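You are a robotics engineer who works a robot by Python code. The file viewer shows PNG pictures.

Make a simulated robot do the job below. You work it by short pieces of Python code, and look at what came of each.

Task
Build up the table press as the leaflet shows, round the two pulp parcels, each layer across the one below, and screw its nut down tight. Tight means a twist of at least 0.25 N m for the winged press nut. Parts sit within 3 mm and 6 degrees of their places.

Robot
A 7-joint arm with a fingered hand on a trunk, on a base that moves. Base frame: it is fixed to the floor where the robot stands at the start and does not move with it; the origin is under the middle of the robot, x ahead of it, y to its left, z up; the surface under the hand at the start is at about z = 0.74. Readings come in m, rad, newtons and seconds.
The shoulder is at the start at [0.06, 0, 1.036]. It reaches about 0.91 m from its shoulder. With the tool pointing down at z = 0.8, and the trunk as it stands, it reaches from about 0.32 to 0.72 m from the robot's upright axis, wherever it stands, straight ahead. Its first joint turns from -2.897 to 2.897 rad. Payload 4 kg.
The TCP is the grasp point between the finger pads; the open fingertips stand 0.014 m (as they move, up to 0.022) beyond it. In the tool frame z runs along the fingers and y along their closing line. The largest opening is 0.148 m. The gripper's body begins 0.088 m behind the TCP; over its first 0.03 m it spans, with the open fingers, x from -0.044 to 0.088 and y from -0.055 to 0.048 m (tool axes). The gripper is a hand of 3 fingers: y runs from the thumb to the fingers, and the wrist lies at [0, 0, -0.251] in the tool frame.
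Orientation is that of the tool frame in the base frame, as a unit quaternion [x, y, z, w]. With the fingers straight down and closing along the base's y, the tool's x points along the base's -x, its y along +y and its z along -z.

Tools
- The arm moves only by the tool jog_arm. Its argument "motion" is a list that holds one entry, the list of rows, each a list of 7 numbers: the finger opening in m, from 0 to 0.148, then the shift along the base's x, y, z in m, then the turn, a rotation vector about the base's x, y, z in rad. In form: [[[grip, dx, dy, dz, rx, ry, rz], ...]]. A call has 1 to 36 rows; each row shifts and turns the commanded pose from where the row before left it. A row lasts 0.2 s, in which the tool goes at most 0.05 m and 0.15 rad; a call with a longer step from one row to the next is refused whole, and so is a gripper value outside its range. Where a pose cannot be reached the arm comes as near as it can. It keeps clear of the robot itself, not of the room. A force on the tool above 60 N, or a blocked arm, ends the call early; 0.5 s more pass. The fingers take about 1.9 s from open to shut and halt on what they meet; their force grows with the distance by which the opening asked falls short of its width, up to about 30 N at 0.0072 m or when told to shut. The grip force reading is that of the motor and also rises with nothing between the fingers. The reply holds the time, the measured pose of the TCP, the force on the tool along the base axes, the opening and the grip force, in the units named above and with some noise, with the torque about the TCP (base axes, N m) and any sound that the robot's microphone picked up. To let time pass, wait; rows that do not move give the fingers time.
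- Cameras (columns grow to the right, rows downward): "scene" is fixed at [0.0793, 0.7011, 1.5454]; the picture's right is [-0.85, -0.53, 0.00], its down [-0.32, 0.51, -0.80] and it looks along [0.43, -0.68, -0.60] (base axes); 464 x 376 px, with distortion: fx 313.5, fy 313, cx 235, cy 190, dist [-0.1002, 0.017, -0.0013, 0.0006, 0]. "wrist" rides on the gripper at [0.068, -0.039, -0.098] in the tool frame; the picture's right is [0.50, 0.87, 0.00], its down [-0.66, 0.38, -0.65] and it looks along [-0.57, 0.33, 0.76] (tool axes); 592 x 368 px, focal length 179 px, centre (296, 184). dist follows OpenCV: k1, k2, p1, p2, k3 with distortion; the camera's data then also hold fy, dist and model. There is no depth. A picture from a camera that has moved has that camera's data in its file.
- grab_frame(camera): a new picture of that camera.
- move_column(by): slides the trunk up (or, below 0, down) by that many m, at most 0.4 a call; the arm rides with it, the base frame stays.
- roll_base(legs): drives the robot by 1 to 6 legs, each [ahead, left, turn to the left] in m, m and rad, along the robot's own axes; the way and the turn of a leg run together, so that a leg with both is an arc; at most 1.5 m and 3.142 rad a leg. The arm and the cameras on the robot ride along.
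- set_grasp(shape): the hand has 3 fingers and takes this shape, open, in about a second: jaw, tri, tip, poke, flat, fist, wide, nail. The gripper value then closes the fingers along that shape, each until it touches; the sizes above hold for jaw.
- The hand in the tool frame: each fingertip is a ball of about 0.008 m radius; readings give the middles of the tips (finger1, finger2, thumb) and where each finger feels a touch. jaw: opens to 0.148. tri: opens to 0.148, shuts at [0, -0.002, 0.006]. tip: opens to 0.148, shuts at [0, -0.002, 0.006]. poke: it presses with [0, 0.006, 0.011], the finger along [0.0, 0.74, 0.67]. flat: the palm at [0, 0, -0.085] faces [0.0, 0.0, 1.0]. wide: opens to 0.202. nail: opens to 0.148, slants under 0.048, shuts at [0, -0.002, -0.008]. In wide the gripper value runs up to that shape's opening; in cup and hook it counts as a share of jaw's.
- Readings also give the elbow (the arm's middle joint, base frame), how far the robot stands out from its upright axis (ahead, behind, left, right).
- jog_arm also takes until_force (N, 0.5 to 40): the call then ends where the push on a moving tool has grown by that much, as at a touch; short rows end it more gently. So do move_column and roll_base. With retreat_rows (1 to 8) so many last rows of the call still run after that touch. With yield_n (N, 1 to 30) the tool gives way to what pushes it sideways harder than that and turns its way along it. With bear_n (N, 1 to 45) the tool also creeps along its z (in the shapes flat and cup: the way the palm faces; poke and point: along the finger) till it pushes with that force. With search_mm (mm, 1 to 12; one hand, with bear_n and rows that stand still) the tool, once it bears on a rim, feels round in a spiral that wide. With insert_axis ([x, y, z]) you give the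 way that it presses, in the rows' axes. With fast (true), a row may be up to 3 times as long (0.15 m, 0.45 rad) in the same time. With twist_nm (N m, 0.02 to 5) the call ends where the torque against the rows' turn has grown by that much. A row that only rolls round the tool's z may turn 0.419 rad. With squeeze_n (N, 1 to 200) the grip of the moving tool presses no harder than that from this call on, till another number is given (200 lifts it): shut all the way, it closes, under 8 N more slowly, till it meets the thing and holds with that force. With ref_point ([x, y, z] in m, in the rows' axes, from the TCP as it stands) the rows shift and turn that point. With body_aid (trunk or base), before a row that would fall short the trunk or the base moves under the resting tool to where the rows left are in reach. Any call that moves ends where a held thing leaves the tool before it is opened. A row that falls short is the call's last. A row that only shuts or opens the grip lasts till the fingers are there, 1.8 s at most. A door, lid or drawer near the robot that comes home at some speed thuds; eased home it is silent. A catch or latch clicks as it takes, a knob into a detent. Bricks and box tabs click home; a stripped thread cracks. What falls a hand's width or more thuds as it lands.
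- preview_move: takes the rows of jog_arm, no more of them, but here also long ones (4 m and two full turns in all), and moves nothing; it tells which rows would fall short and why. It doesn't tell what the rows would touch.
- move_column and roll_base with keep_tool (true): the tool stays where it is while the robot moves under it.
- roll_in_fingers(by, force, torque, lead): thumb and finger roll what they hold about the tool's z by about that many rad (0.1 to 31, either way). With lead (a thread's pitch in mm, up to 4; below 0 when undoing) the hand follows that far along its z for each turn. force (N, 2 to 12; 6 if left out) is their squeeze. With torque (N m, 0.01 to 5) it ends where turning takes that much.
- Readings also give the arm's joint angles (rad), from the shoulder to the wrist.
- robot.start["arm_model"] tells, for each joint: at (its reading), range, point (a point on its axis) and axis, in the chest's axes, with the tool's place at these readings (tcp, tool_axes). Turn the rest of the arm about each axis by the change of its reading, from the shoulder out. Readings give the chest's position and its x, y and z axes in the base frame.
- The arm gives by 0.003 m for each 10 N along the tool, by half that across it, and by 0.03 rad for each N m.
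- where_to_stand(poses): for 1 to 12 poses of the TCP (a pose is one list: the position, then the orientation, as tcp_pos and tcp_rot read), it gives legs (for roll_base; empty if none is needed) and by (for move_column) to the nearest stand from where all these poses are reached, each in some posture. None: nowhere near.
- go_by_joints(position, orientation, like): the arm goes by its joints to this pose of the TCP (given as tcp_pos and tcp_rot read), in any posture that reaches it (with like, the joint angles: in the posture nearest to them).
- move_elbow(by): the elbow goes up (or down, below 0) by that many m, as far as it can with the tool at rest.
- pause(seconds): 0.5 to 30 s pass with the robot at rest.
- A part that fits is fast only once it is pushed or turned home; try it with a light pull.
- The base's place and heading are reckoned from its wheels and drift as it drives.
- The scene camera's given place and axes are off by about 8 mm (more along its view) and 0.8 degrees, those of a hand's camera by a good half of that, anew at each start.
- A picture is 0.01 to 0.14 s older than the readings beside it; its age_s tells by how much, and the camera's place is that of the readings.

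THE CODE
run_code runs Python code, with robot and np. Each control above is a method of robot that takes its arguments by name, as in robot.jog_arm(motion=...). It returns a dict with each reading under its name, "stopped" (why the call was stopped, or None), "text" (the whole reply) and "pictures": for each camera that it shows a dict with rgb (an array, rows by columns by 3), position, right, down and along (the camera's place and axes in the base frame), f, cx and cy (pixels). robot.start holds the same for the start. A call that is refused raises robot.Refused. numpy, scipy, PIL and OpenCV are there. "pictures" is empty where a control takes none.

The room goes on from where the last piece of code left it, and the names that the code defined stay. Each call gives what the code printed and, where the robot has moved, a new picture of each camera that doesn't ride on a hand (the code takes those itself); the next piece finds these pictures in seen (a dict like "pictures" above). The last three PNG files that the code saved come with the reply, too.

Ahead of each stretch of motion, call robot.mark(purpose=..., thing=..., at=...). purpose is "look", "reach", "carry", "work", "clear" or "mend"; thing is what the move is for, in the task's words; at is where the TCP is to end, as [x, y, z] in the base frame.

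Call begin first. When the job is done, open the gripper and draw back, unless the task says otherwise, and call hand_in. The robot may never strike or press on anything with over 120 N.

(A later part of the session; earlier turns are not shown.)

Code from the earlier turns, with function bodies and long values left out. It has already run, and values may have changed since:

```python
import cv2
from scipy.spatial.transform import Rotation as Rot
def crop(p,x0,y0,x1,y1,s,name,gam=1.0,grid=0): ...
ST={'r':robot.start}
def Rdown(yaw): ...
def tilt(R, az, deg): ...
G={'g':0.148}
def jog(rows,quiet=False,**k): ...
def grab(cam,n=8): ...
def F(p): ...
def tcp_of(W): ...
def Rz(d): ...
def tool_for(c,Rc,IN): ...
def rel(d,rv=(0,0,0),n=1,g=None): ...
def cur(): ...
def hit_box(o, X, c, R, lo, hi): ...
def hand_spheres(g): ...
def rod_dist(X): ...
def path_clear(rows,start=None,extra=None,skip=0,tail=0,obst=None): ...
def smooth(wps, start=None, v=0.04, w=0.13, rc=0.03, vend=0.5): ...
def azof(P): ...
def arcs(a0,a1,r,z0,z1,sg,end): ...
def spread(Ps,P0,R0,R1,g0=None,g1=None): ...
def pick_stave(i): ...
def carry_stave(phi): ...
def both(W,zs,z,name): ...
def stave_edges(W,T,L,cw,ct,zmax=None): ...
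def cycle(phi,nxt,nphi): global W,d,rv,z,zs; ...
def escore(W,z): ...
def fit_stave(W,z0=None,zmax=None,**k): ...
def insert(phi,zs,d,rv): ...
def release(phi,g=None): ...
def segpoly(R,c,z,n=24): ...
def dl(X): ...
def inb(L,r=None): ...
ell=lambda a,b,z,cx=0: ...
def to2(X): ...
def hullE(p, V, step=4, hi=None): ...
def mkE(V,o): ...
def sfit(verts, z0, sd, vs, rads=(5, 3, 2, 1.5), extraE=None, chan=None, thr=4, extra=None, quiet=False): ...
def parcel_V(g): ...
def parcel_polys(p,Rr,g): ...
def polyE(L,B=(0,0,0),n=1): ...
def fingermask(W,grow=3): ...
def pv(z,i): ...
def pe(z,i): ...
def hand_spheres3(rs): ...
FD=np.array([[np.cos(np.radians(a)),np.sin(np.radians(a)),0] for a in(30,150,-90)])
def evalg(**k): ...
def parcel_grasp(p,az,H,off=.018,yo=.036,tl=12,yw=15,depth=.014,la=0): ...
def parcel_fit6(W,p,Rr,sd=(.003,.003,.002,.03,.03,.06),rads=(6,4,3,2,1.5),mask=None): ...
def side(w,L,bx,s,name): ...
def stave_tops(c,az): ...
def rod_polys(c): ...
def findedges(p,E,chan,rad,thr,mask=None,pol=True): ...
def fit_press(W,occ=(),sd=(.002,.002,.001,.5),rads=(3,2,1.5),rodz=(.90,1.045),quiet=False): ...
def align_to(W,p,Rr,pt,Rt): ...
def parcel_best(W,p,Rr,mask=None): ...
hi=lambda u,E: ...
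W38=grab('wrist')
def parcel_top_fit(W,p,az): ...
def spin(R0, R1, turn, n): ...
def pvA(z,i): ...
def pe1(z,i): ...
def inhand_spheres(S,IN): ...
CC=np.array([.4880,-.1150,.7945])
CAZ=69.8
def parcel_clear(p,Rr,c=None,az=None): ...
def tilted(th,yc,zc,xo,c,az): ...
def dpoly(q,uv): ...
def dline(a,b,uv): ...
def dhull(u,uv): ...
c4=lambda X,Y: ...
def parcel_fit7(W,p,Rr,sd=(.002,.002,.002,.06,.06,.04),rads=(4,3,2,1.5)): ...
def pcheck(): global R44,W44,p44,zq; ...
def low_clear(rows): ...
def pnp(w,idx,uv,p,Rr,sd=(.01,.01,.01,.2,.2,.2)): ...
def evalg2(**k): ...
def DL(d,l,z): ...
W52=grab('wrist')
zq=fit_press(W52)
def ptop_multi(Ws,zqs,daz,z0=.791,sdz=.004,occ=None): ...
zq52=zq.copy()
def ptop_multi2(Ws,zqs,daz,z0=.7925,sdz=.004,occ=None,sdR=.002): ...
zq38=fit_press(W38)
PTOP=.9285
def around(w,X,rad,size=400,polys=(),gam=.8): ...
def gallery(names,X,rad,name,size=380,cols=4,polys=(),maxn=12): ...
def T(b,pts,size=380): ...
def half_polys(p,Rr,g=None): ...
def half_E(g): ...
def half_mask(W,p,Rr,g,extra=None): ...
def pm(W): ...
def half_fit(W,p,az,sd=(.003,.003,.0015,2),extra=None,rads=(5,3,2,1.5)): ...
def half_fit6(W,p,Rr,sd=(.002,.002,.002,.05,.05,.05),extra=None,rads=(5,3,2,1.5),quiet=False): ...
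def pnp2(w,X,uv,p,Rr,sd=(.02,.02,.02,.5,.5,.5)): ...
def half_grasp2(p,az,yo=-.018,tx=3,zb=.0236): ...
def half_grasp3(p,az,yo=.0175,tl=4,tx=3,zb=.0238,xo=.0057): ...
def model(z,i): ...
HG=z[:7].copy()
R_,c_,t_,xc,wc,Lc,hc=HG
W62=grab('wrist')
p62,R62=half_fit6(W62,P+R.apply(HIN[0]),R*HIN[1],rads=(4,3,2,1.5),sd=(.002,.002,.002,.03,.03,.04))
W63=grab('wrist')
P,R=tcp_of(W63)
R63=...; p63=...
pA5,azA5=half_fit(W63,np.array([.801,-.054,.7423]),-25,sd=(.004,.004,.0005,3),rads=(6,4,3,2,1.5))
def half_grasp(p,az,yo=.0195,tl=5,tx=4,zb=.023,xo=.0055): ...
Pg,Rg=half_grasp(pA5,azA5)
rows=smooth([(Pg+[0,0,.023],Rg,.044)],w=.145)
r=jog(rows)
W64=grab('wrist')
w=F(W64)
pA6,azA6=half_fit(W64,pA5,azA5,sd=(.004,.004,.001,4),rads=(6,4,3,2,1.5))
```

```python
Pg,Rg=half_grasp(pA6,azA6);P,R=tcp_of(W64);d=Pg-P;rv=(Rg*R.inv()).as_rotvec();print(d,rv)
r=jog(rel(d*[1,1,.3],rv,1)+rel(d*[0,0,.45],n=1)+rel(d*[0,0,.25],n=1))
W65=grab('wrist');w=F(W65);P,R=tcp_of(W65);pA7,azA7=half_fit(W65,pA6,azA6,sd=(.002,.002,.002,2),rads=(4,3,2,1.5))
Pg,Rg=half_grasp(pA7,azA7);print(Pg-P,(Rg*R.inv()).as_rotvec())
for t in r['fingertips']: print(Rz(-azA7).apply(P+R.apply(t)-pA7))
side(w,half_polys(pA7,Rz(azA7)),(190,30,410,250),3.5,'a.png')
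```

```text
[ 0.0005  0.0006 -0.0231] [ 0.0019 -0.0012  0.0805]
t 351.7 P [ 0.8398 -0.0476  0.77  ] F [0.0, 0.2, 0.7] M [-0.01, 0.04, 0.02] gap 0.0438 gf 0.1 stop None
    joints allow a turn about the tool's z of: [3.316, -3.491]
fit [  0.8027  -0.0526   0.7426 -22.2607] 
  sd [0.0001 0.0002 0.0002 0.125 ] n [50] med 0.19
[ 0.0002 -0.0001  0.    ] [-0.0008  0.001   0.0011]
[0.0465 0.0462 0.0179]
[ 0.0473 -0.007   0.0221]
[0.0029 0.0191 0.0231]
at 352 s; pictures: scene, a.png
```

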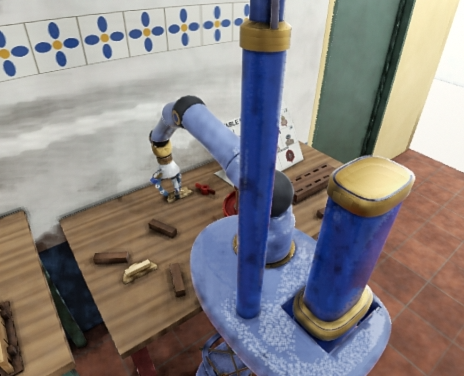

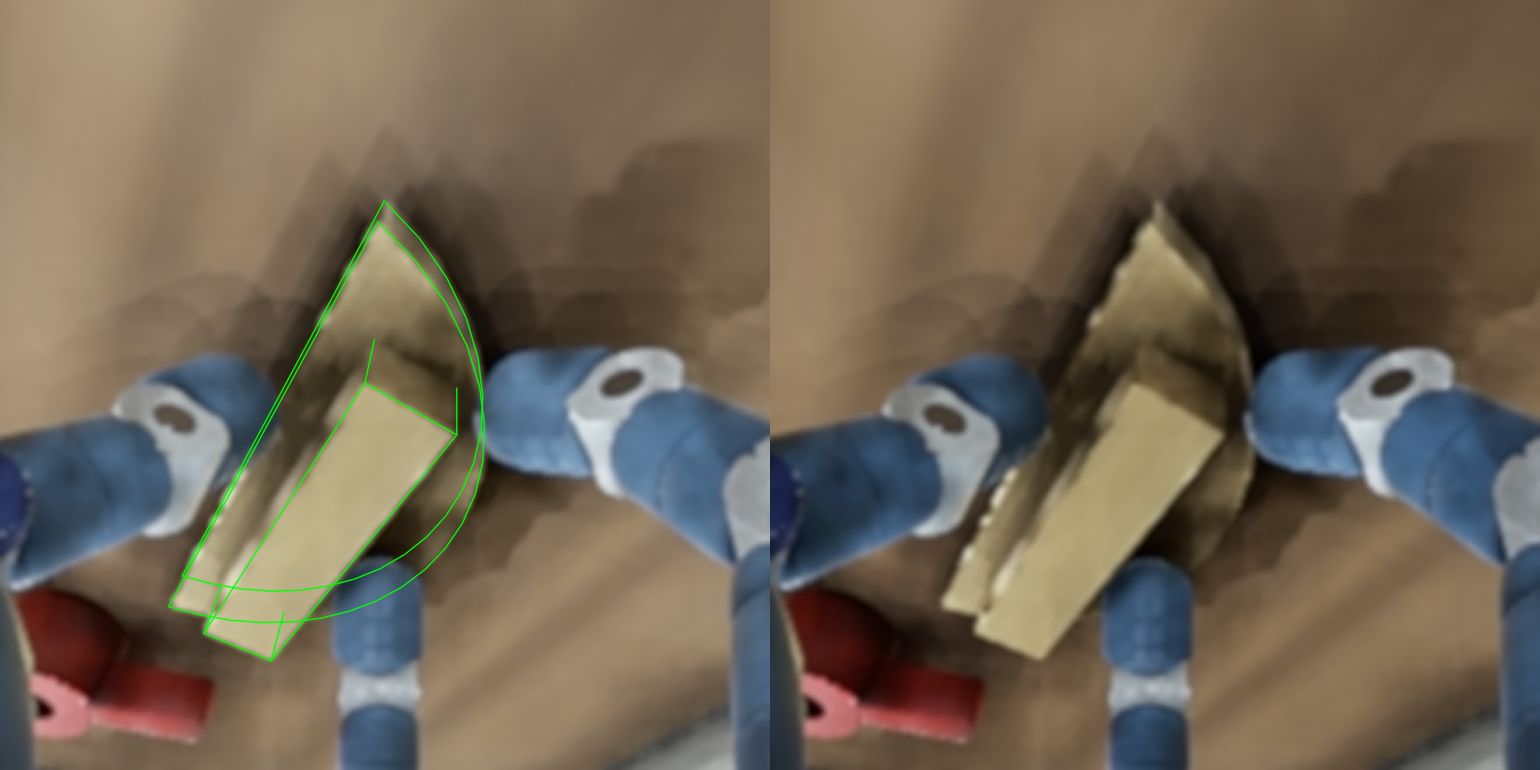

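```python
r=jog(rel(Rz(azA7).apply([0,-.0007,.0013]),g=.038)+rel([0,0,0],n=4,g=0),squeeze_n=14);print(r['fingertips'])
W66=grab('wrist');w=F(W66);P,R=tcp_of(W66);p66,R66=half_fit6(W66,pA7+Rz(azA7).apply([-.004,0,0]),Rz(azA7),rads=(8,5,3,2,1.5),sd=(.004,.003,.002,.04,.06,.05))
for t in r['fingertips']: print(R66.inv().apply(P+R.apply(t)-p66))
side(w,half_polys(p66,R66),(190,30,410,250),3.5,'a.png')
```

```text
t 353.8 P [ 0.8386 -0.0493  0.7712] F [-0.4, 0.0, -0.6] M [0.0, 0.0, 0.02] gap 0.0231 gf 13.9 stop None
    mean force: [-0.02, -0.09, 0.23]
    touch: [[0.0048, 0.0039, 0.0047], [-0.0049, 0.0038, 0.0034], [0.0007, -0.0151, 0.0049]]
    joints allow a turn about the tool's z of: [3.316, -3.491]
[[0.0063, 0.0081, 0.0029], [-0.0076, 0.008, 0.0021], [-0.0001, -0.0196, 0.0056]]
fit [ 0.8343 -0.044   0.7642 -0.0033 -0.0381  0.0202] 
  sd [0.0002 0.0004 0.0006 0.0096 0.0129 0.0038] n [25] med 0.13
half [ 0.8027 -0.053   0.743 ] [  0.6283  -2.098  -21.1143]
[0.0416 0.0246 0.0229]
[0.0415 0.0108 0.025 ]
[0.0137 0.0185 0.0238]
at 354 s; pictures: scene, a.png
```

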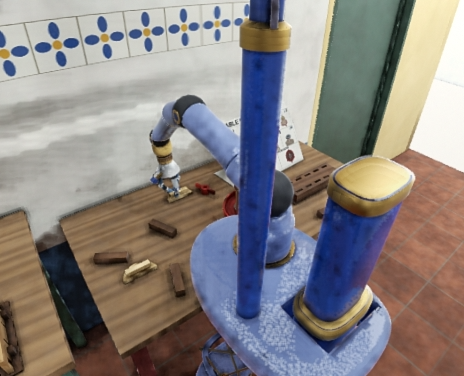

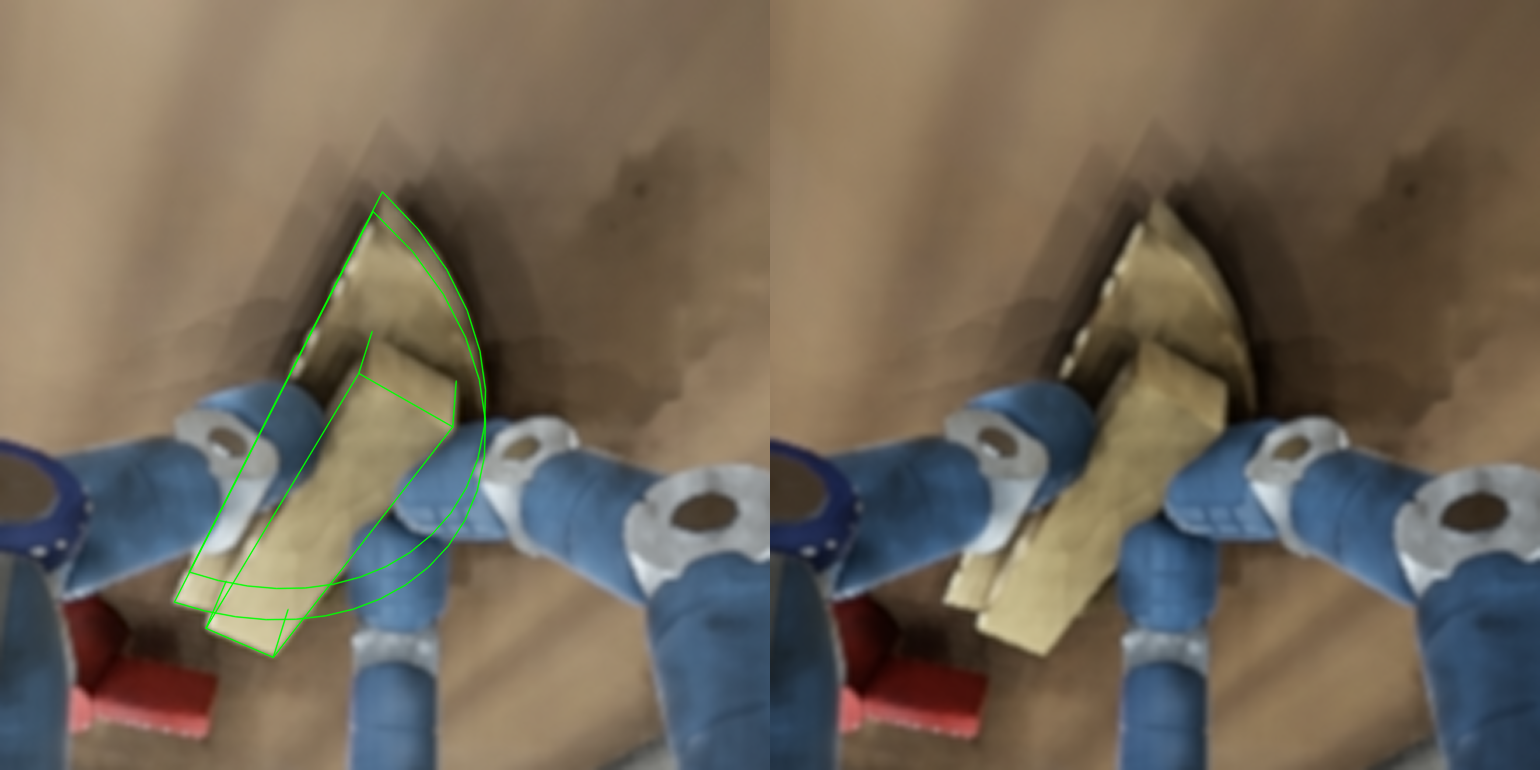

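```python
def handmask(W,dil=3):
    a=W['rgb'];H_,W_=a.shape[:2];uu=np.stack(np.meshgrid(np.arange(W_),np.arange(H_)),-1).reshape(-1,2).astype(float)
    gen=~fingermask(W,5)(uu,None).reshape(H_,W_);m=gen&(a[...,2]>.86*a[...,0])
    m=cv2.morphologyEx(m.astype(np.uint8),cv2.MORPH_OPEN,np.ones((3,3),np.uint8));m=cv2.morphologyEx(m,cv2.MORPH_CLOSE,np.ones((11,11),np.uint8))
    m=cv2.dilate(m,cv2.getStructuringElement(cv2.MORPH_ELLIPSE,(2*dil+1,2*dil+1)))>0
    return lambda u,E:~m[np.clip(np.round(u[:,1]).astype(int),0,H_-1),np.clip(np.round(u[:,0]).astype(int),0,W_-1)]
def half_mask(W,p,Rr,g,extra=None):
    w=F(W);fm=handmask(W);R,c,t,xc,wc,Lc,hc=g
    def m(u,E):
        ok=fm(u,E)&(u[:,0]>4)&(u[:,0]<587)&(u[:,1]>4);k=np.arange(len(E))>=32
        ok&=~(k&hit_box(w['position'],E[:,:3],np.array(p),Rr,[xc-wc/2-.002,-Lc/2-.002,t+.001],[xc+wc/2+.002,Lc/2+.002,hc+.003]))
        return ok if extra is None else ok&extra(u,E)
    return m
p66,R66=half_fit6(W66,pA7,Rz(azA7),rads=(3,2,1.5),sd=(.002,.002,.002,.02,.03,.03))
HIN=(R.inv().apply(p66-P),R.inv()*R66)
robot.mark(purpose='carry',thing='half plate',at=[.522,-.108,.96])
r=jog(rel([0,0,.004])+rel([0,0,.008]));print(r['fingertips'])
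W67=grab('wrist');w=F(W67);P,R=tcp_of(W67);p67,R67=half_fit6(W67,P+R.apply(HIN[0]),R*HIN[1],rads=(4,3,2,1.5),sd=(.002,.002,.002,.03,.03,.03))
side(w,half_polys(p67,R67),(190,30,410,250),3.5,'a.png')
```

```text
fit [ 0.8345 -0.0443  0.7636  0.0201  0.029   0.0124] 
  sd [0.0001 0.0003 0.0005 0.0082 0.0144 0.0033] n [36] med 0.26
half [ 0.8015 -0.0526  0.7444] [  0.4457   1.9717 -21.5414]
t 354.6 P [ 0.8388 -0.0473  0.7843] F [-0.4, 0.5, -0.6] M [0.0, -0.04, 0.01] gap 0.0231 gf 13.9 stop None
    touch: [[0.0048, 0.0036, 0.0038], [-0.0049, 0.0035, 0.0038], [-0.0004, -0.0154, 0.0054]]
    joints allow a turn about the tool's z of: [3.316, -3.491]
[[0.0063, 0.0081, 0.0029], [-0.0076, 0.008, 0.0021], [-0.0001, -0.0196, 0.0056]]
fit [ 0.8354 -0.044   0.7772  0.0131 -0.0001 -0.0036] 
  sd [0.0001 0.0003 0.0005 0.0077 0.0133 0.0031] n [37] med 0.23
half [ 0.8023 -0.052   0.7579] [  1.1104   2.2348 -21.6722]
at 355 s; pictures: scene, a.png
```

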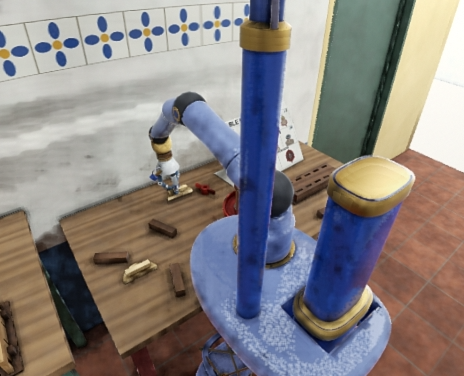

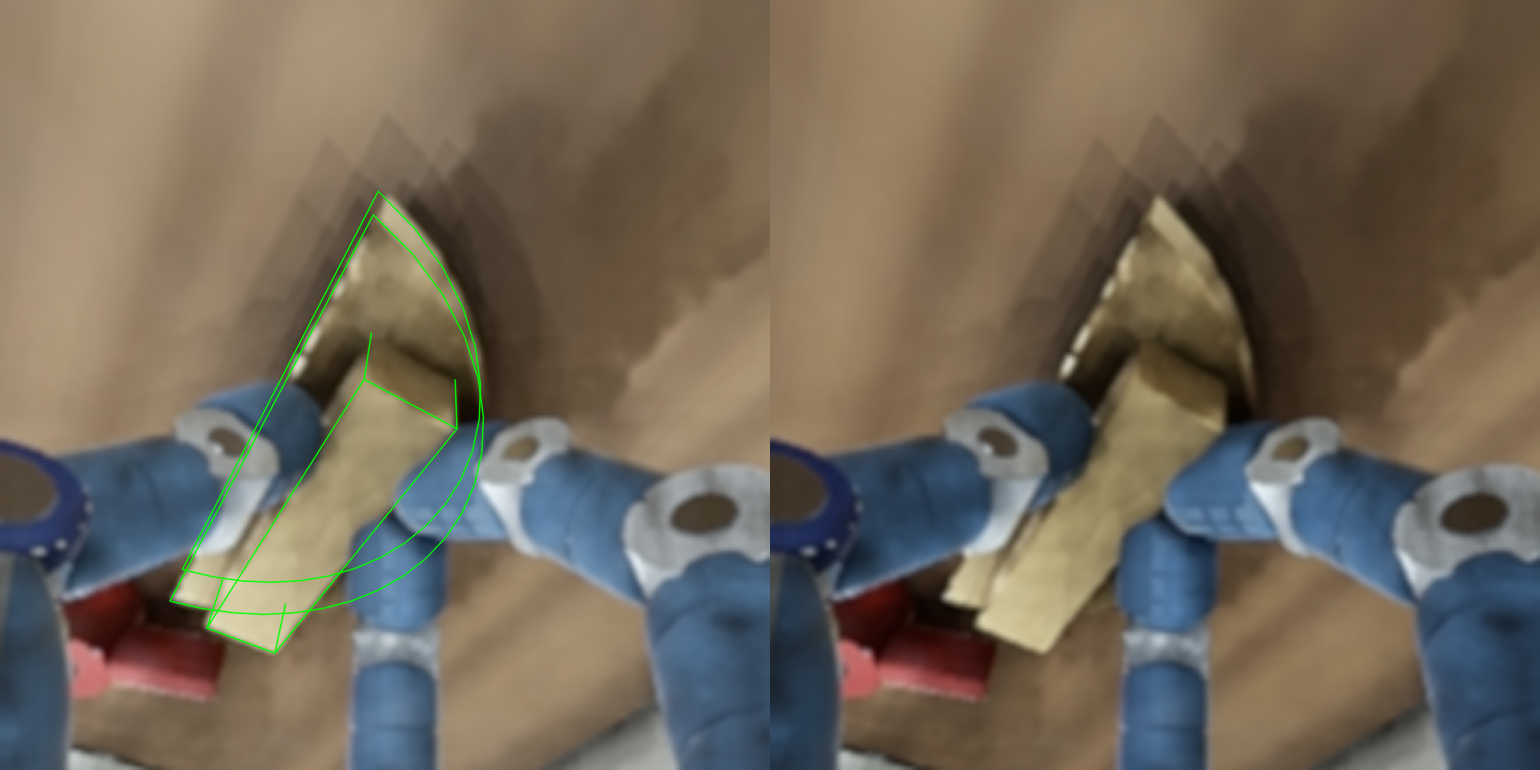

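```python
q,a=half_fit(W66,pA7,azA7,sd=(.002,.002,.0007,2),rads=(3,2,1.5));P6,R6=tcp_of(W66);HIN=(R6.inv().apply(q-P6),R6.inv()*Rz(a))
def half_seat(c,az,to,ta,dz=0,dx=.0005,dy=0):
    Rt=Rot.from_euler('xy',[-ta,to],degrees=True);S0=np.array([[.0506,.0136,0],[.0506,-.0136,0],[.0087,.0516,0],[.035,.039,0],[.044,.028,0]]);X=Rt.apply(S0);i=X[:,2].argmin();p0=S0[i]-X[i]
    return np.array([c[0],c[1],PTOP+dz])+Rz(az).apply(p0+[dx,dy,0]),Rz(az)*Rt
for to,ta in[(0,0),(3,0),(4,2),(3,3),(5,3),(4,4),(6,4)]:
    p,Rr=half_seat(CC,CAZ-90,to,ta);Pw,Rw=tool_for(p,Rr,HIN);o=[]
    for rs in([.011,.011,.02],[.02,.02,.03],[.026,.026,.036]):
        S=hand_spheres3(np.array(rs));d=rod_dist(Pw+Rw.apply(S[:,:3]))-S[:,3];o+=[d[:27].min()]
    print(to,ta,np.round(o,4),round(d[27:].min(),4),(p+Rr.apply([[.0087,.057,0],[.0087,-.057,0]]))[:,2]-PTOP)
```

```text
fit [  0.802   -0.0534   0.7431 -21.4246] 
  sd [0.0001 0.0002 0.0003 0.1898] n [35] med 0.24
0 0 [0.004  0.003  0.0029] -0.0018 [0. 0.]
3 0 [0.004  0.0032 0.0028] 0.0031 [0.0022 0.0022]
4 2 [0.0061 0.0042 0.0037] 0.0071 [0.0015 0.0054]
3 3 [0.0071 0.0045 0.0041] 0.0069 [0.0004 0.0064]
5 3 [0.0073 0.0047 0.0041] 0.0101 [0.0016 0.0075]
4 4 [0.0081 0.0051 0.0046] 0.01 [0.0006 0.0085]
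6 4 [0.0085 0.0053 0.0045] 0.0133 [0.0017 0.0096]
at 355 s; pictures: none, as the robot has not moved
```

```python
p,Rr=half_seat(CC,CAZ-90,4,2);Pseat,Rw=tool_for(p,Rr,HIN)
HS=np.c_[np.vstack([segpoly(R_,c_,.006,14)[:-1],np.c_[np.full(13,c_+.003),np.linspace(-.055,.055,13),np.full(13,.006)]]),np.full(27,.004)]
ex=inhand_spheres(HS,HIN);P,R=cur()
rows=smooth([(P+DL(-.02,-.005,.07),None,None),(Pseat+DL(.13,.06,.04),Rw,None),(Pseat+DL(.05,.028,.034),Rw,None),(Pseat+DL(.007,.003,.026),Rw,None)],v=.035)
print(len(rows),path_clear([[.02]+r_[1:] for r_ in rows],extra=ex).round(3))
robot.mark(purpose='carry',thing='half plate',at=list(map(float,Pseat)))
r=jog(rows)
def hcheck():
    global W68,p68,R68,zq
    W68=grab('wrist');w=F(W68);P,R=tcp_of(W68);p0,R0=P+R.apply(HIN[0]),R*HIN[1]
    rodm=lambda u,E:~hit_box(w['position'],E[:,:3],CC,Rz(0),[-.009,-.009,0],[.009,.009,.258])
    p68,R68=half_fit6(W68,p0,R0,rads=(3,2,1.5),sd=(.001,.001,.001,.015,.01,.02),extra=rodm);print('vs. HIN',p68-p0,np.degrees((R68*R0.inv()).as_rotvec()))
    zq=fit_press(W68,[half_polys(p68,R68)]);side(w,half_polys(p68,R68)+stave_tops(zq[:3],zq[3]),(170,40,400,270),3.3,'a.png')
hcheck()
```

```text
15 [0.288 0.286 0.282 0.277 0.273 0.268 0.257 0.247 0.236 0.226 0.215 0.205 0.195 0.185 0.175 0.165 0.156 0.146 0.137 0.128 0.114 0.1   0.086 0.072
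 0.059 0.045 0.032 0.02  0.014 0.009]
t 358.0 P [ 0.5352 -0.1092  0.985 ] F [0.2, 0.6, -0.7] M [-0.01, 0.0, 0.0] gap 0.0229 gf 13.9 stop None
    touch: [[0.0053, 0.0039, 0.0041], [-0.0047, 0.0037, 0.004], [0.0001, -0.0155, 0.0052]]
    joints allow a turn about the tool's z of: [4.538, -2.793]
fit [ 0.5282 -0.1063  0.9765  0.0375 -0.0012 -0.0129] 
  sd [0.0001 0.0003 0.0004 0.0057 0.0076 0.0026] n [37] med 0.14
half [ 0.4945 -0.1151  0.9587] [  0.1553   4.7665 -20.4139]
vs. HIN [-0.0001  0.001   0.0001] [ 2.1505 -0.0682 -0.7386]
fit [ 0.4872 -0.1167  0.7946 69.9509] 
  sd [0.0001 0.0001 0.0001 0.0918] n [110] med 0.34
at 358 s; pictures: scene, a.png
```

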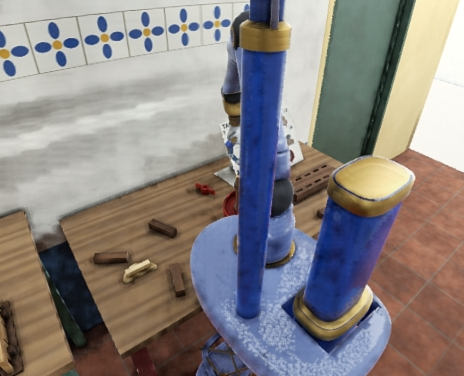

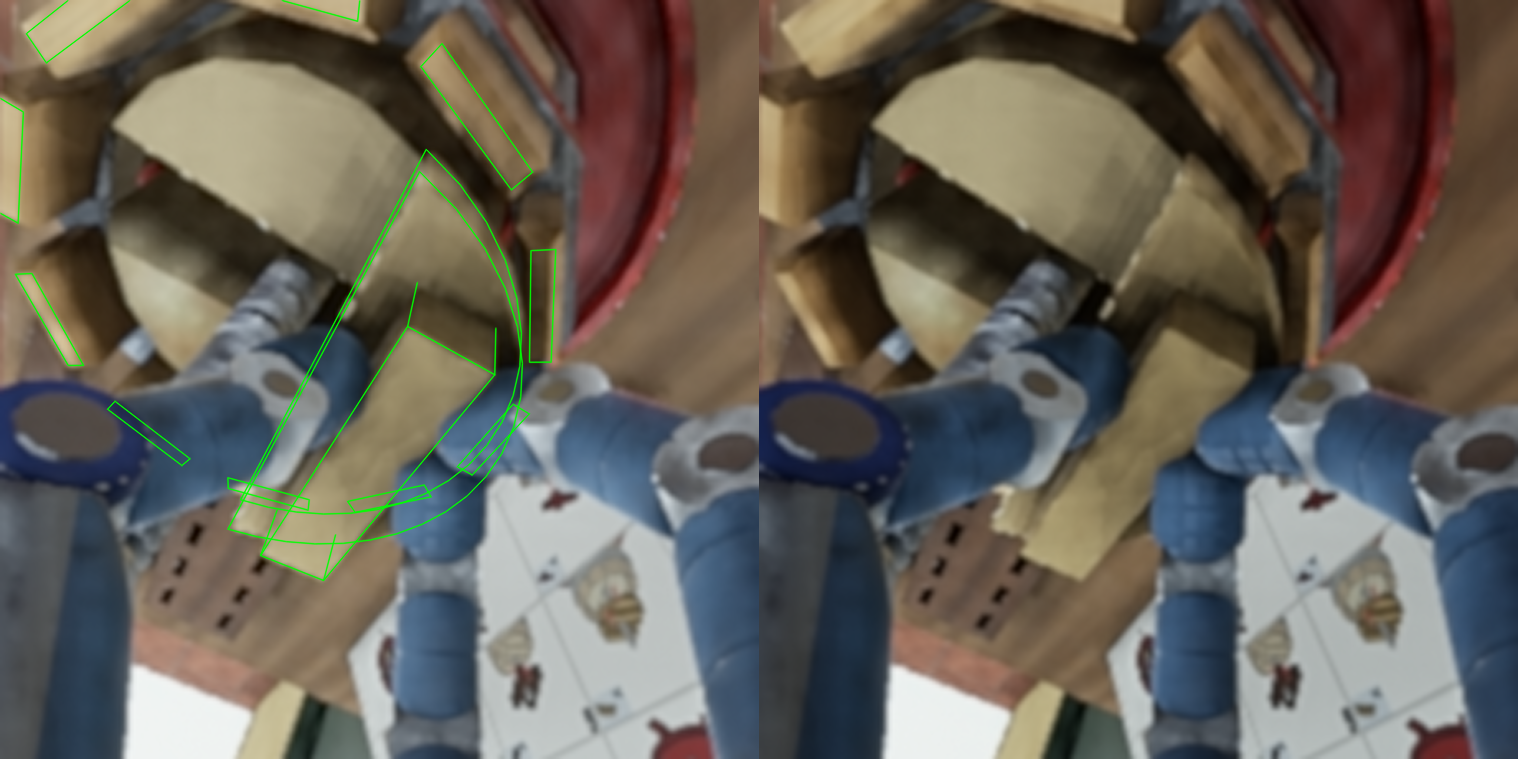

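```python
P,R=tcp_of(W68);HIN=(R.inv().apply(p68-P),R.inv()*R68)
pt,Rt=half_seat(zq,zq[3]-90,4,1,dz=.016+zq[2]-.7945)
d,rv=align_to(W68,p68,R68,pt,Rt);print(d,rv)
r=jog(rel(d*[1,1,.5],rv,1)+rel(d*[0,0,.5])+rel([0,0,-.01],n=1))
r=jog(rel([0,0,-.008],n=4),until_force=3)
hcheck();print(Rz(90-zq[3]).apply(p68+R68.apply([[c_,.057,0],[c_,-.057,0],[R_,0,0],[0,0,0]])-[zq[0],zq[1],PTOP]))
```

```text
[-0.0069 -0.001  -0.0103] [-0.0235 -0.0056  0.0079]
t 359.0 P [ 0.5289 -0.1096  0.9624] F [-1.6, -0.3, -0.1] M [-0.02, -0.04, 0.0] gap 0.0229 gf 14.1 stop None
    touch: [[0.0055, 0.0041, 0.0034], [-0.0052, 0.0027, 0.003], [0.0001, -0.0164, 0.0052]]
    joints allow a turn about the tool's z of: [4.538, -3.491]
t 360.3 P [ 0.5288 -0.1083  0.9591] F [0.7, -0.6, -0.8] M [0.0, -0.02, -0.01] gap 0.0235 gf 13.3 stop stopped in row 4: the force on the tool changed by as much as was asked; the commanded pose now lies on the row's line, as far along as the tool got
    touch: [[0.0036, 0.0043, 0.004], [-0.0048, 0.0037, 0.0054], [-0.0004, -0.0144, 0.0042]]
    joints allow a turn about the tool's z of: [4.538, -3.491]
    stopped in row 4: the force on the tool changed by as much as was asked; the commanded pose now lies on the row's line, as far along as the tool got
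fit [ 0.5227 -0.1061  0.9508  0.0007  0.0024 -0.0028] 
  sd [0.0001 0.0003 0.0004 0.006  0.0088 0.0031] n [32] med 0.18
half [ 0.489  -0.1154  0.9332] [ -1.0424   4.1922 -20.1679]
vs. HIN [-0.0001  0.      0.    ] [ 0.0382  0.1389 -0.1612]
fit [ 0.4882 -0.1159  0.7942 69.9331] 
  sd [0.0001 0.0001 0.0001 0.066 ] n [96] med 0.38
[[ 0.0092  0.0577  0.0031]
 [ 0.0092 -0.0563  0.0051]
 [ 0.0583  0.0006  0.0005]
 [ 0.0006  0.0007  0.0047]]
at 360 s; pictures: scene, a.png
```

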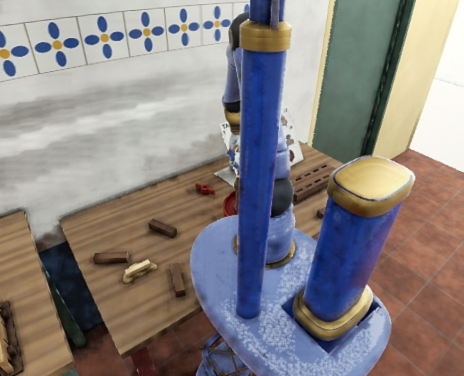

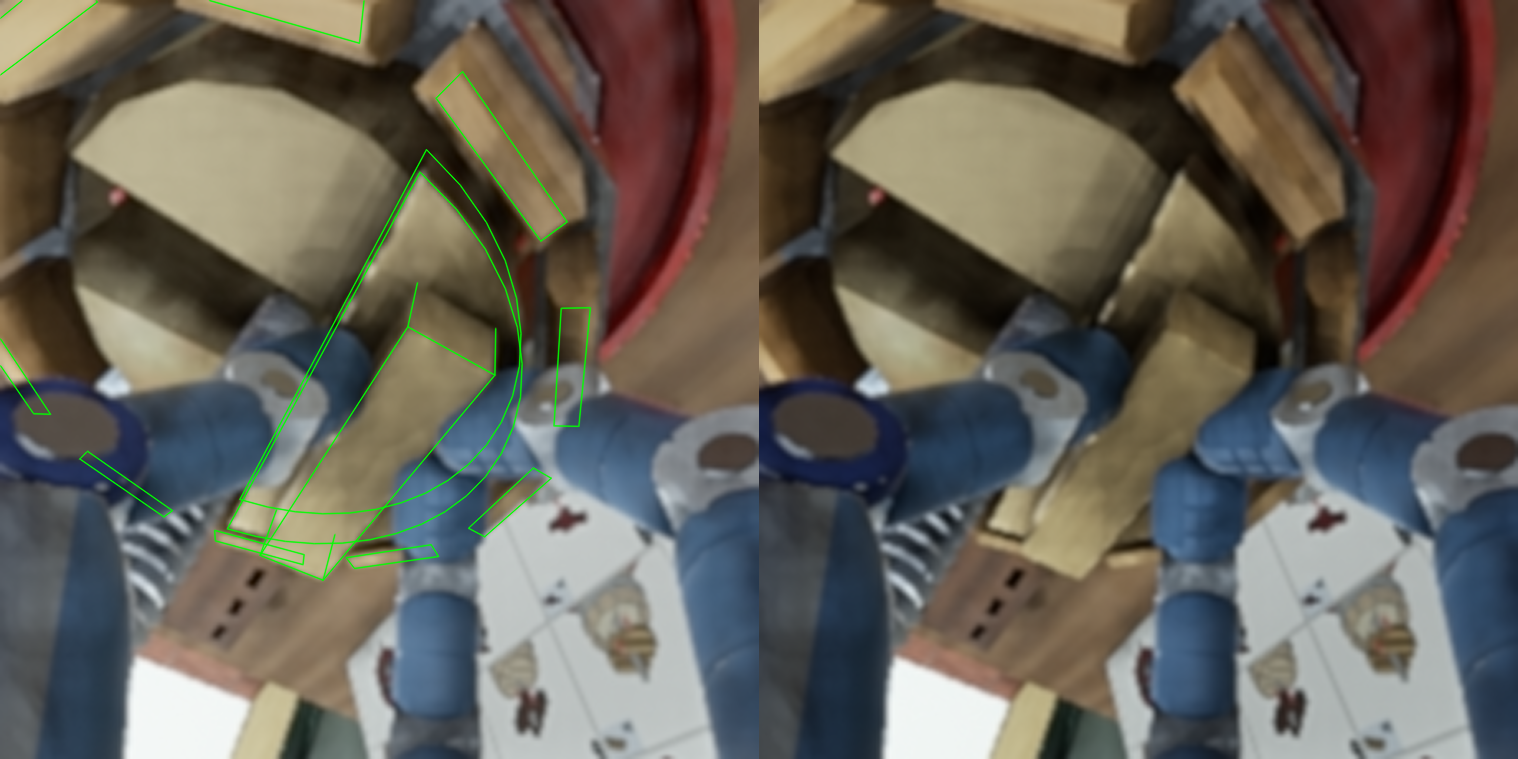

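```python
P,R=cur();G['g']=.042
rows=rel([0,0,.0003],g=.042)+rel([0,0,.001],g=.042)+rel(DL(0,.001,.006),g=.042)+rel(DL(.001,.006,.018),g=.044)+rel(DL(0,.03,.02),g=.044)
print(path_clear(rows).round(4))
robot.mark(purpose='clear',thing='half plate',at=list(map(float,P+np.array(rows)[:,1:4].sum(0))))
r=jog(rows)
W69=grab('wrist');w=F(W69)
rodm=lambda u,E:~hit_box(w['position'],E[:,:3],CC,Rz(0),[-.009,-.009,0],[.009,.009,.258])
q,Rq=half_fit6(W69,np.array([*CC[:2],PTOP]),Rz(CAZ-90),sd=(.002,.002,.002,.02,.02,.04),extra=rodm,rads=(4,3,2,1.5))
zq=fit_press(W69,[half_polys(q,Rq)]);print(Rz(90-zq[3]).apply(q+Rq.apply([[c_,.057,0],[c_,-.057,0],[R_,0,0],[0,0,0]])-[zq[0],zq[1],PTOP]))
side(w,half_polys(q,Rq)+stave_tops(zq[:3],zq[3]),(170,40,400,270),3.3,'a.png')
```

```text
[0.0042 0.0042 0.0042 0.0042 0.0047 0.0052 0.0079 0.0109 0.0257 0.0405]
t 362.6 P [ 0.5432 -0.078   1.0033] F [-0.1, 0.4, 0.1] M [-0.01, 0.01, 0.02] gap 0.0442 gf 0.1 stop None
    joints allow a turn about the tool's z of: [4.538, -2.793]
fit [ 0.5236 -0.1049  0.9524  0.0076  0.0039  0.0421] 
  sd [0.0001 0.0004 0.0006 0.0059 0.0072 0.0032] n [71] med 0.14
half [ 0.4917 -0.1156  0.9325] [  0.3388   0.3527 -17.7894]
fit [ 0.489  -0.1155  0.7951 69.9733] 
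  sd [0.0001 0.0001 0.0002 0.095 ] n [126] med 0.46
[[ 0.009   0.0582  0.0043]
 [ 0.0135 -0.0557  0.0036]
 [ 0.0604  0.0032  0.0036]
 [ 0.0026  0.0009  0.004 ]]
at 363 s; pictures: scene, a.png
```

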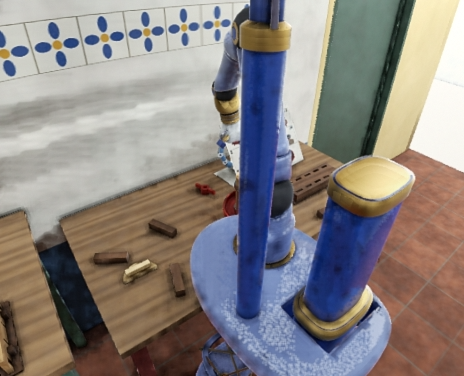

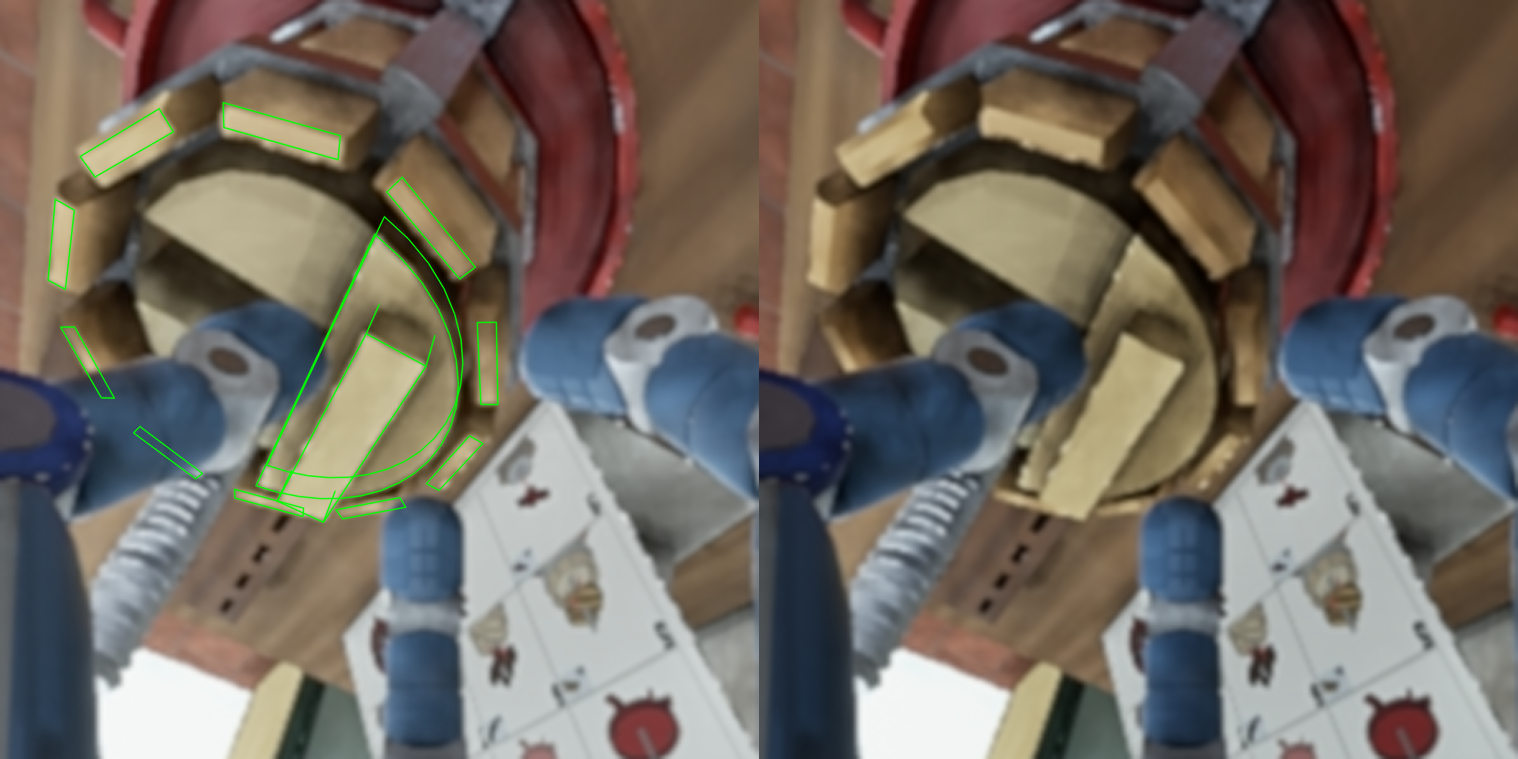

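```python
for z0 in(.9285,.9305,.9325):
    q,a=half_fit(W69,np.array([.4917,-.1156,z0]),-18,sd=(.003,.003,.00001,2),extra=rodm,rads=(4,3,2,1.5))
    print('->',Rz(90-zq[3]).apply(q+Rz(a).apply([[0,0,0],[.029,0,0]])-[zq[0],zq[1],PTOP]).round(4).tolist(),a+90-zq[3])
z,m=ptop_multi2([W68,W69,W52,W38],[fit_press(W68,[half_polys(p68,R68)]),zq,zq52,zq38],0,occ=[[half_polys(p68,R68)],[half_polys(q,Rz(a))],None,None])
crop(w,230,60,330,200,7,'a.png',gam=.8)
```

```text
fit [  0.4917  -0.1183   0.9285 -17.9338] 
  sd [0.0001 0.0002 0.     0.2608] n [68] med 0.28
-> [[0.0035, -0.0016, 0.0], [0.0325, -0.0006, 0.0]] 2.0929262993421816
fit [  0.4917  -0.117    0.9305 -17.6106] 
  sd [0.0001 0.0001 0.     0.238 ] n [68] med 0.21
-> [[0.0031, -0.0004, 0.002], [0.032, 0.0008, 0.002]] 2.4161696682842546
fit [  0.4917  -0.1157   0.9325 -17.846 ] 
  sd [0.0001 0.0001 0.     0.174 ] n [70] med 0.14
-> [[0.0027, 0.0008, 0.004], [0.0316, 0.0019, 0.004]] 2.180749029929899
fit [ 0.4882 -0.1159  0.7942 69.9331] 
  sd [0.0001 0.0001 0.0001 0.066 ] n [96] med 0.38
fit [ 0.001   0.0031  0.7945 -2.1462  0.0003] 
  sd [0.0001 0.0001 0.0002 0.2175 0.0001] n [25, 22, 43, 40] med 0.23
at 363 s; pictures: a.png
```

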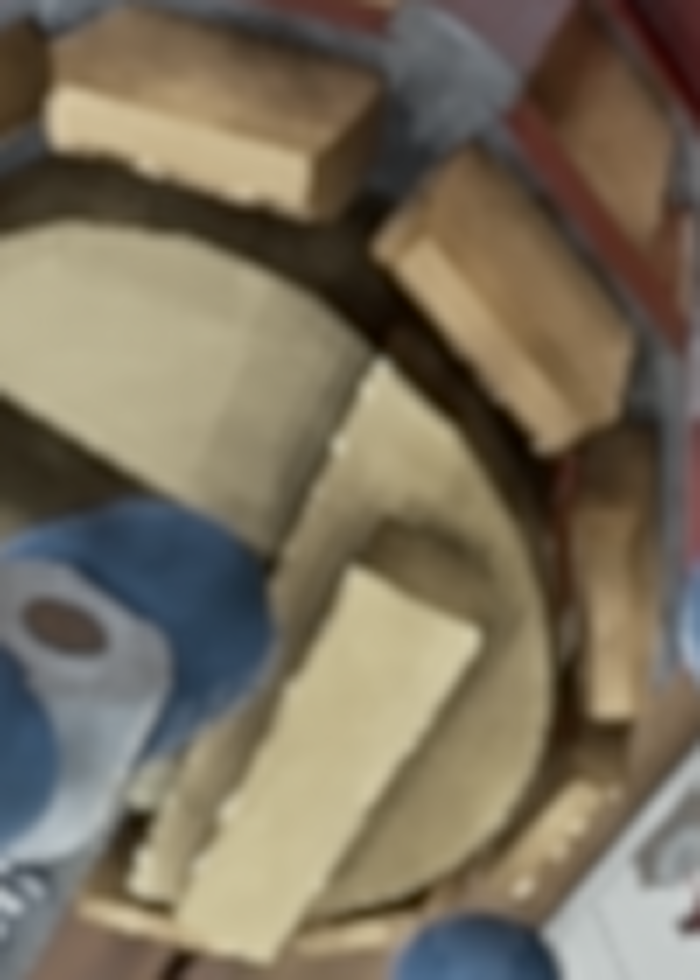

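```python
def nudge_pose(c,az,xf_,yb=-.011,r_=.037,tl=2,tx=12,zb=.954):
    R=tilt(tilt(Rdown(az-90),az-90,tl),az+180,tx);B=np.array([c[0],c[1],zb])+Rz(az).apply([xf_,yb,0]);return B-R.apply(FD[1]*r_+[0,0,.005]),R
for kw in[dict(),dict(tx=14),dict(tx=10),dict(tl=3,tx=12)]:
    for xf_ in(.0435,.05):
        Pn,Rn=nudge_pose(CC,CAZ-90,xf_,**kw);S=hand_spheres(.058);X=Pn+Rn.apply(S[:,:3]);d=rod_dist(X)-S[:,3]
        print(kw,xf_,d[:27].min().round(4),d[27:].min().round(4),[(Rz(90-CAZ).apply(Pn+Rn.apply(e*.037+[0,0,.005])-CC*[1,1,0])).round(4).tolist() for e in FD])
```

```text
{} 0.0435 0.004 0.0058 [[0.043, 0.053, 0.9518], [0.0435, -0.011, 0.954], [-0.011, 0.021, 0.9644]]
{} 0.05 0.0031 0.0096 [[0.0495, 0.053, 0.9518], [0.05, -0.011, 0.954], [-0.0045, 0.021, 0.9644]]
{'tx': 14} 0.0435 0.0036 0.0087 [[0.043, 0.053, 0.9518], [0.0435, -0.011, 0.954], [-0.0106, 0.021, 0.9663]]
{'tx': 14} 0.05 0.0031 0.0131 [[0.0495, 0.053, 0.9518], [0.05, -0.011, 0.954], [-0.0041, 0.021, 0.9663]]
{'tx': 10} 0.0435 0.0034 0.0033 [[0.0431, 0.053, 0.9518], [0.0435, -0.011, 0.954], [-0.0114, 0.021, 0.9625]]
{'tx': 10} 0.05 0.0035 0.0063 [[0.0496, 0.053, 0.9518], [0.05, -0.011, 0.954], [-0.0049, 0.021, 0.9625]]
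{'tl': 3, 'tx': 12} 0.0435 0.0054 0.0059 [[0.0428, 0.053, 0.9507], [0.0435, -0.011, 0.954], [-0.0111, 0.021, 0.9639]]
{'tl': 3, 'tx': 12} 0.05 0.0043 0.0098 [[0.0493, 0.053, 0.9507], [0.05, -0.011, 0.954], [-0.0046, 0.021, 0.9639]]
at 363 s; pictures: none, as the robot has not moved
```

```python
Pn,Rn=nudge_pose(zq,zq[3]-90,.0505,tl=3);P,R=tcp_of(W69)
rows=smooth([(Pn+DL(.002,.005,.018),Rn,.058),(Pn,Rn,.058)],start=(P,R),v=.02);print(len(rows),path_clear(rows,start=(P,R)).min())
robot.mark(purpose='mend',thing='half plate',at=list(map(float,Pn-DL(.007,0,0))))
r=jog(rows)
def half_state(az0,p0=None):
    global W70,zq,q70,a70
    W70=grab('wrist');w=F(W70);P,R=tcp_of(W70)
    rodm=lambda u,E:~hit_box(w['position'],E[:,:3],CC,Rz(0),[-.009,-.009,0],[.009,.009,.258])
    q70,a70=half_fit(W70,p0,az0,sd=(.002,.002,.002,2),extra=rodm,rads=(4,3,2,1.5))
    zq=fit_press(W70,[half_polys(q70,Rz(a70))]);a0=zq[3]+180*round((az0-zq[3]-90)/180)+90
    print('->',Rz(-a0).apply(q70+Rz(a70).apply([[0,0,0],[.029,0,0]])-[zq[0],zq[1],PTOP]).round(4).tolist(),a70-a0)
    print('tips',[Rz(-a70).apply(P+R.apply(t)-q70).round(4).tolist() for t in ST['r']['fingertips']])
    side(w,half_polys(q70,Rz(a70))+stave_tops(zq[:3],zq[3]),(170,40,400,270),3.3,'a.png')
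half_state(-18,np.array([.4912,-.1165,.931]))
```

```text
5 0.0041016742355543655
t 364.0 P [ 0.5269 -0.1068  0.9609] F [0.4, 0.1, 3.0] M [0.08, -0.06, -0.04] gap 0.0585 gf 0.0 stop None
    touch: [[0.03, 0.0216, 0.0155], -, -]
    joints allow a turn about the tool's z of: [4.538, -3.491]
fit [  0.492   -0.119    0.9311 -17.7552] 
  sd [0.0001 0.0002 0.0003 0.1542] n [63] med 0.24
fit [ 0.4881 -0.1155  0.7968 70.3502] 
  sd [0.0001 0.0001 0.0002 0.1506] n [68] med 0.47
-> [[0.0049, -0.0021, 0.0026], [0.0338, -0.0011, 0.0026]] 1.8946536253222312
tips [[0.0461, 0.0524, 0.0192], [0.0461, -0.0114, 0.0218], [-0.0086, 0.0221, 0.0316]]
at 364 s; pictures: scene, a.png
```

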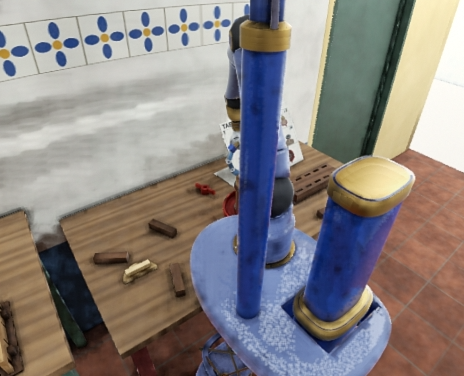

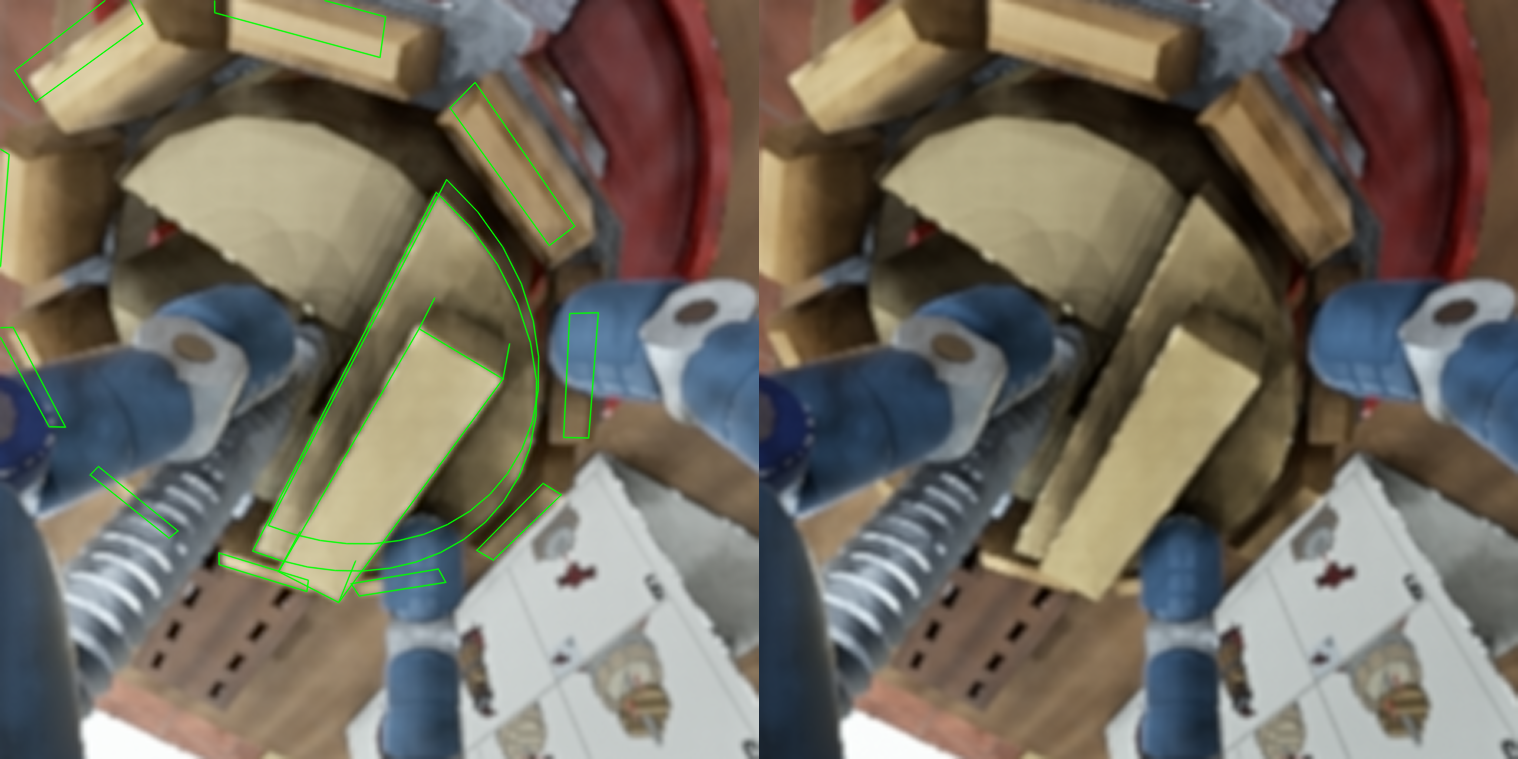

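```python
w=F(W70);C0=CC.copy()
for off in([0,0,0],[0,-.002,0],[.001,-.003,0]):
    CC=C0+off;zq=fit_press(W70,[half_polys(q70,Rz(a70))],sd=(.002,.002,.0003,.3),rads=(4,3,2,1.5))
CC=C0
a0=zq[3]-90;print('->',Rz(-a0).apply(q70+Rz(a70).apply([[0,0,0],[.029,0,0]])-[zq[0],zq[1],PTOP]).round(4).tolist(),a70-a0)
side(w,half_polys(q70,Rz(a70))+stave_tops(zq[:3],zq[3])+rod_polys(w,zq[:2]) if False else half_polys(q70,Rz(a70))+stave_tops(zq[:3],zq[3])+[np.array([[zq[0],zq[1],.9],[zq[0],zq[1],1.05]])],(160,20,400,270),3.2,'a.png')
```

```text
fit [ 0.4892 -0.118   0.7945 70.0888] 
  sd [0.0001 0.0001 0.0001 0.0786] n [114] med 0.44
fit [ 0.4892 -0.118   0.7945 70.042 ] 
  sd [0.0001 0.0001 0.0001 0.0753] n [114] med 0.45
fit [ 0.4892 -0.1181  0.7945 70.1013] 
  sd [0.0001 0.0001 0.0001 0.0776] n [112] med 0.41
-> [[0.0029, 0.0, 0.0026], [0.0319, 0.0011, 0.0026]] 2.143568511341936
at 364 s; pictures: a.png
```

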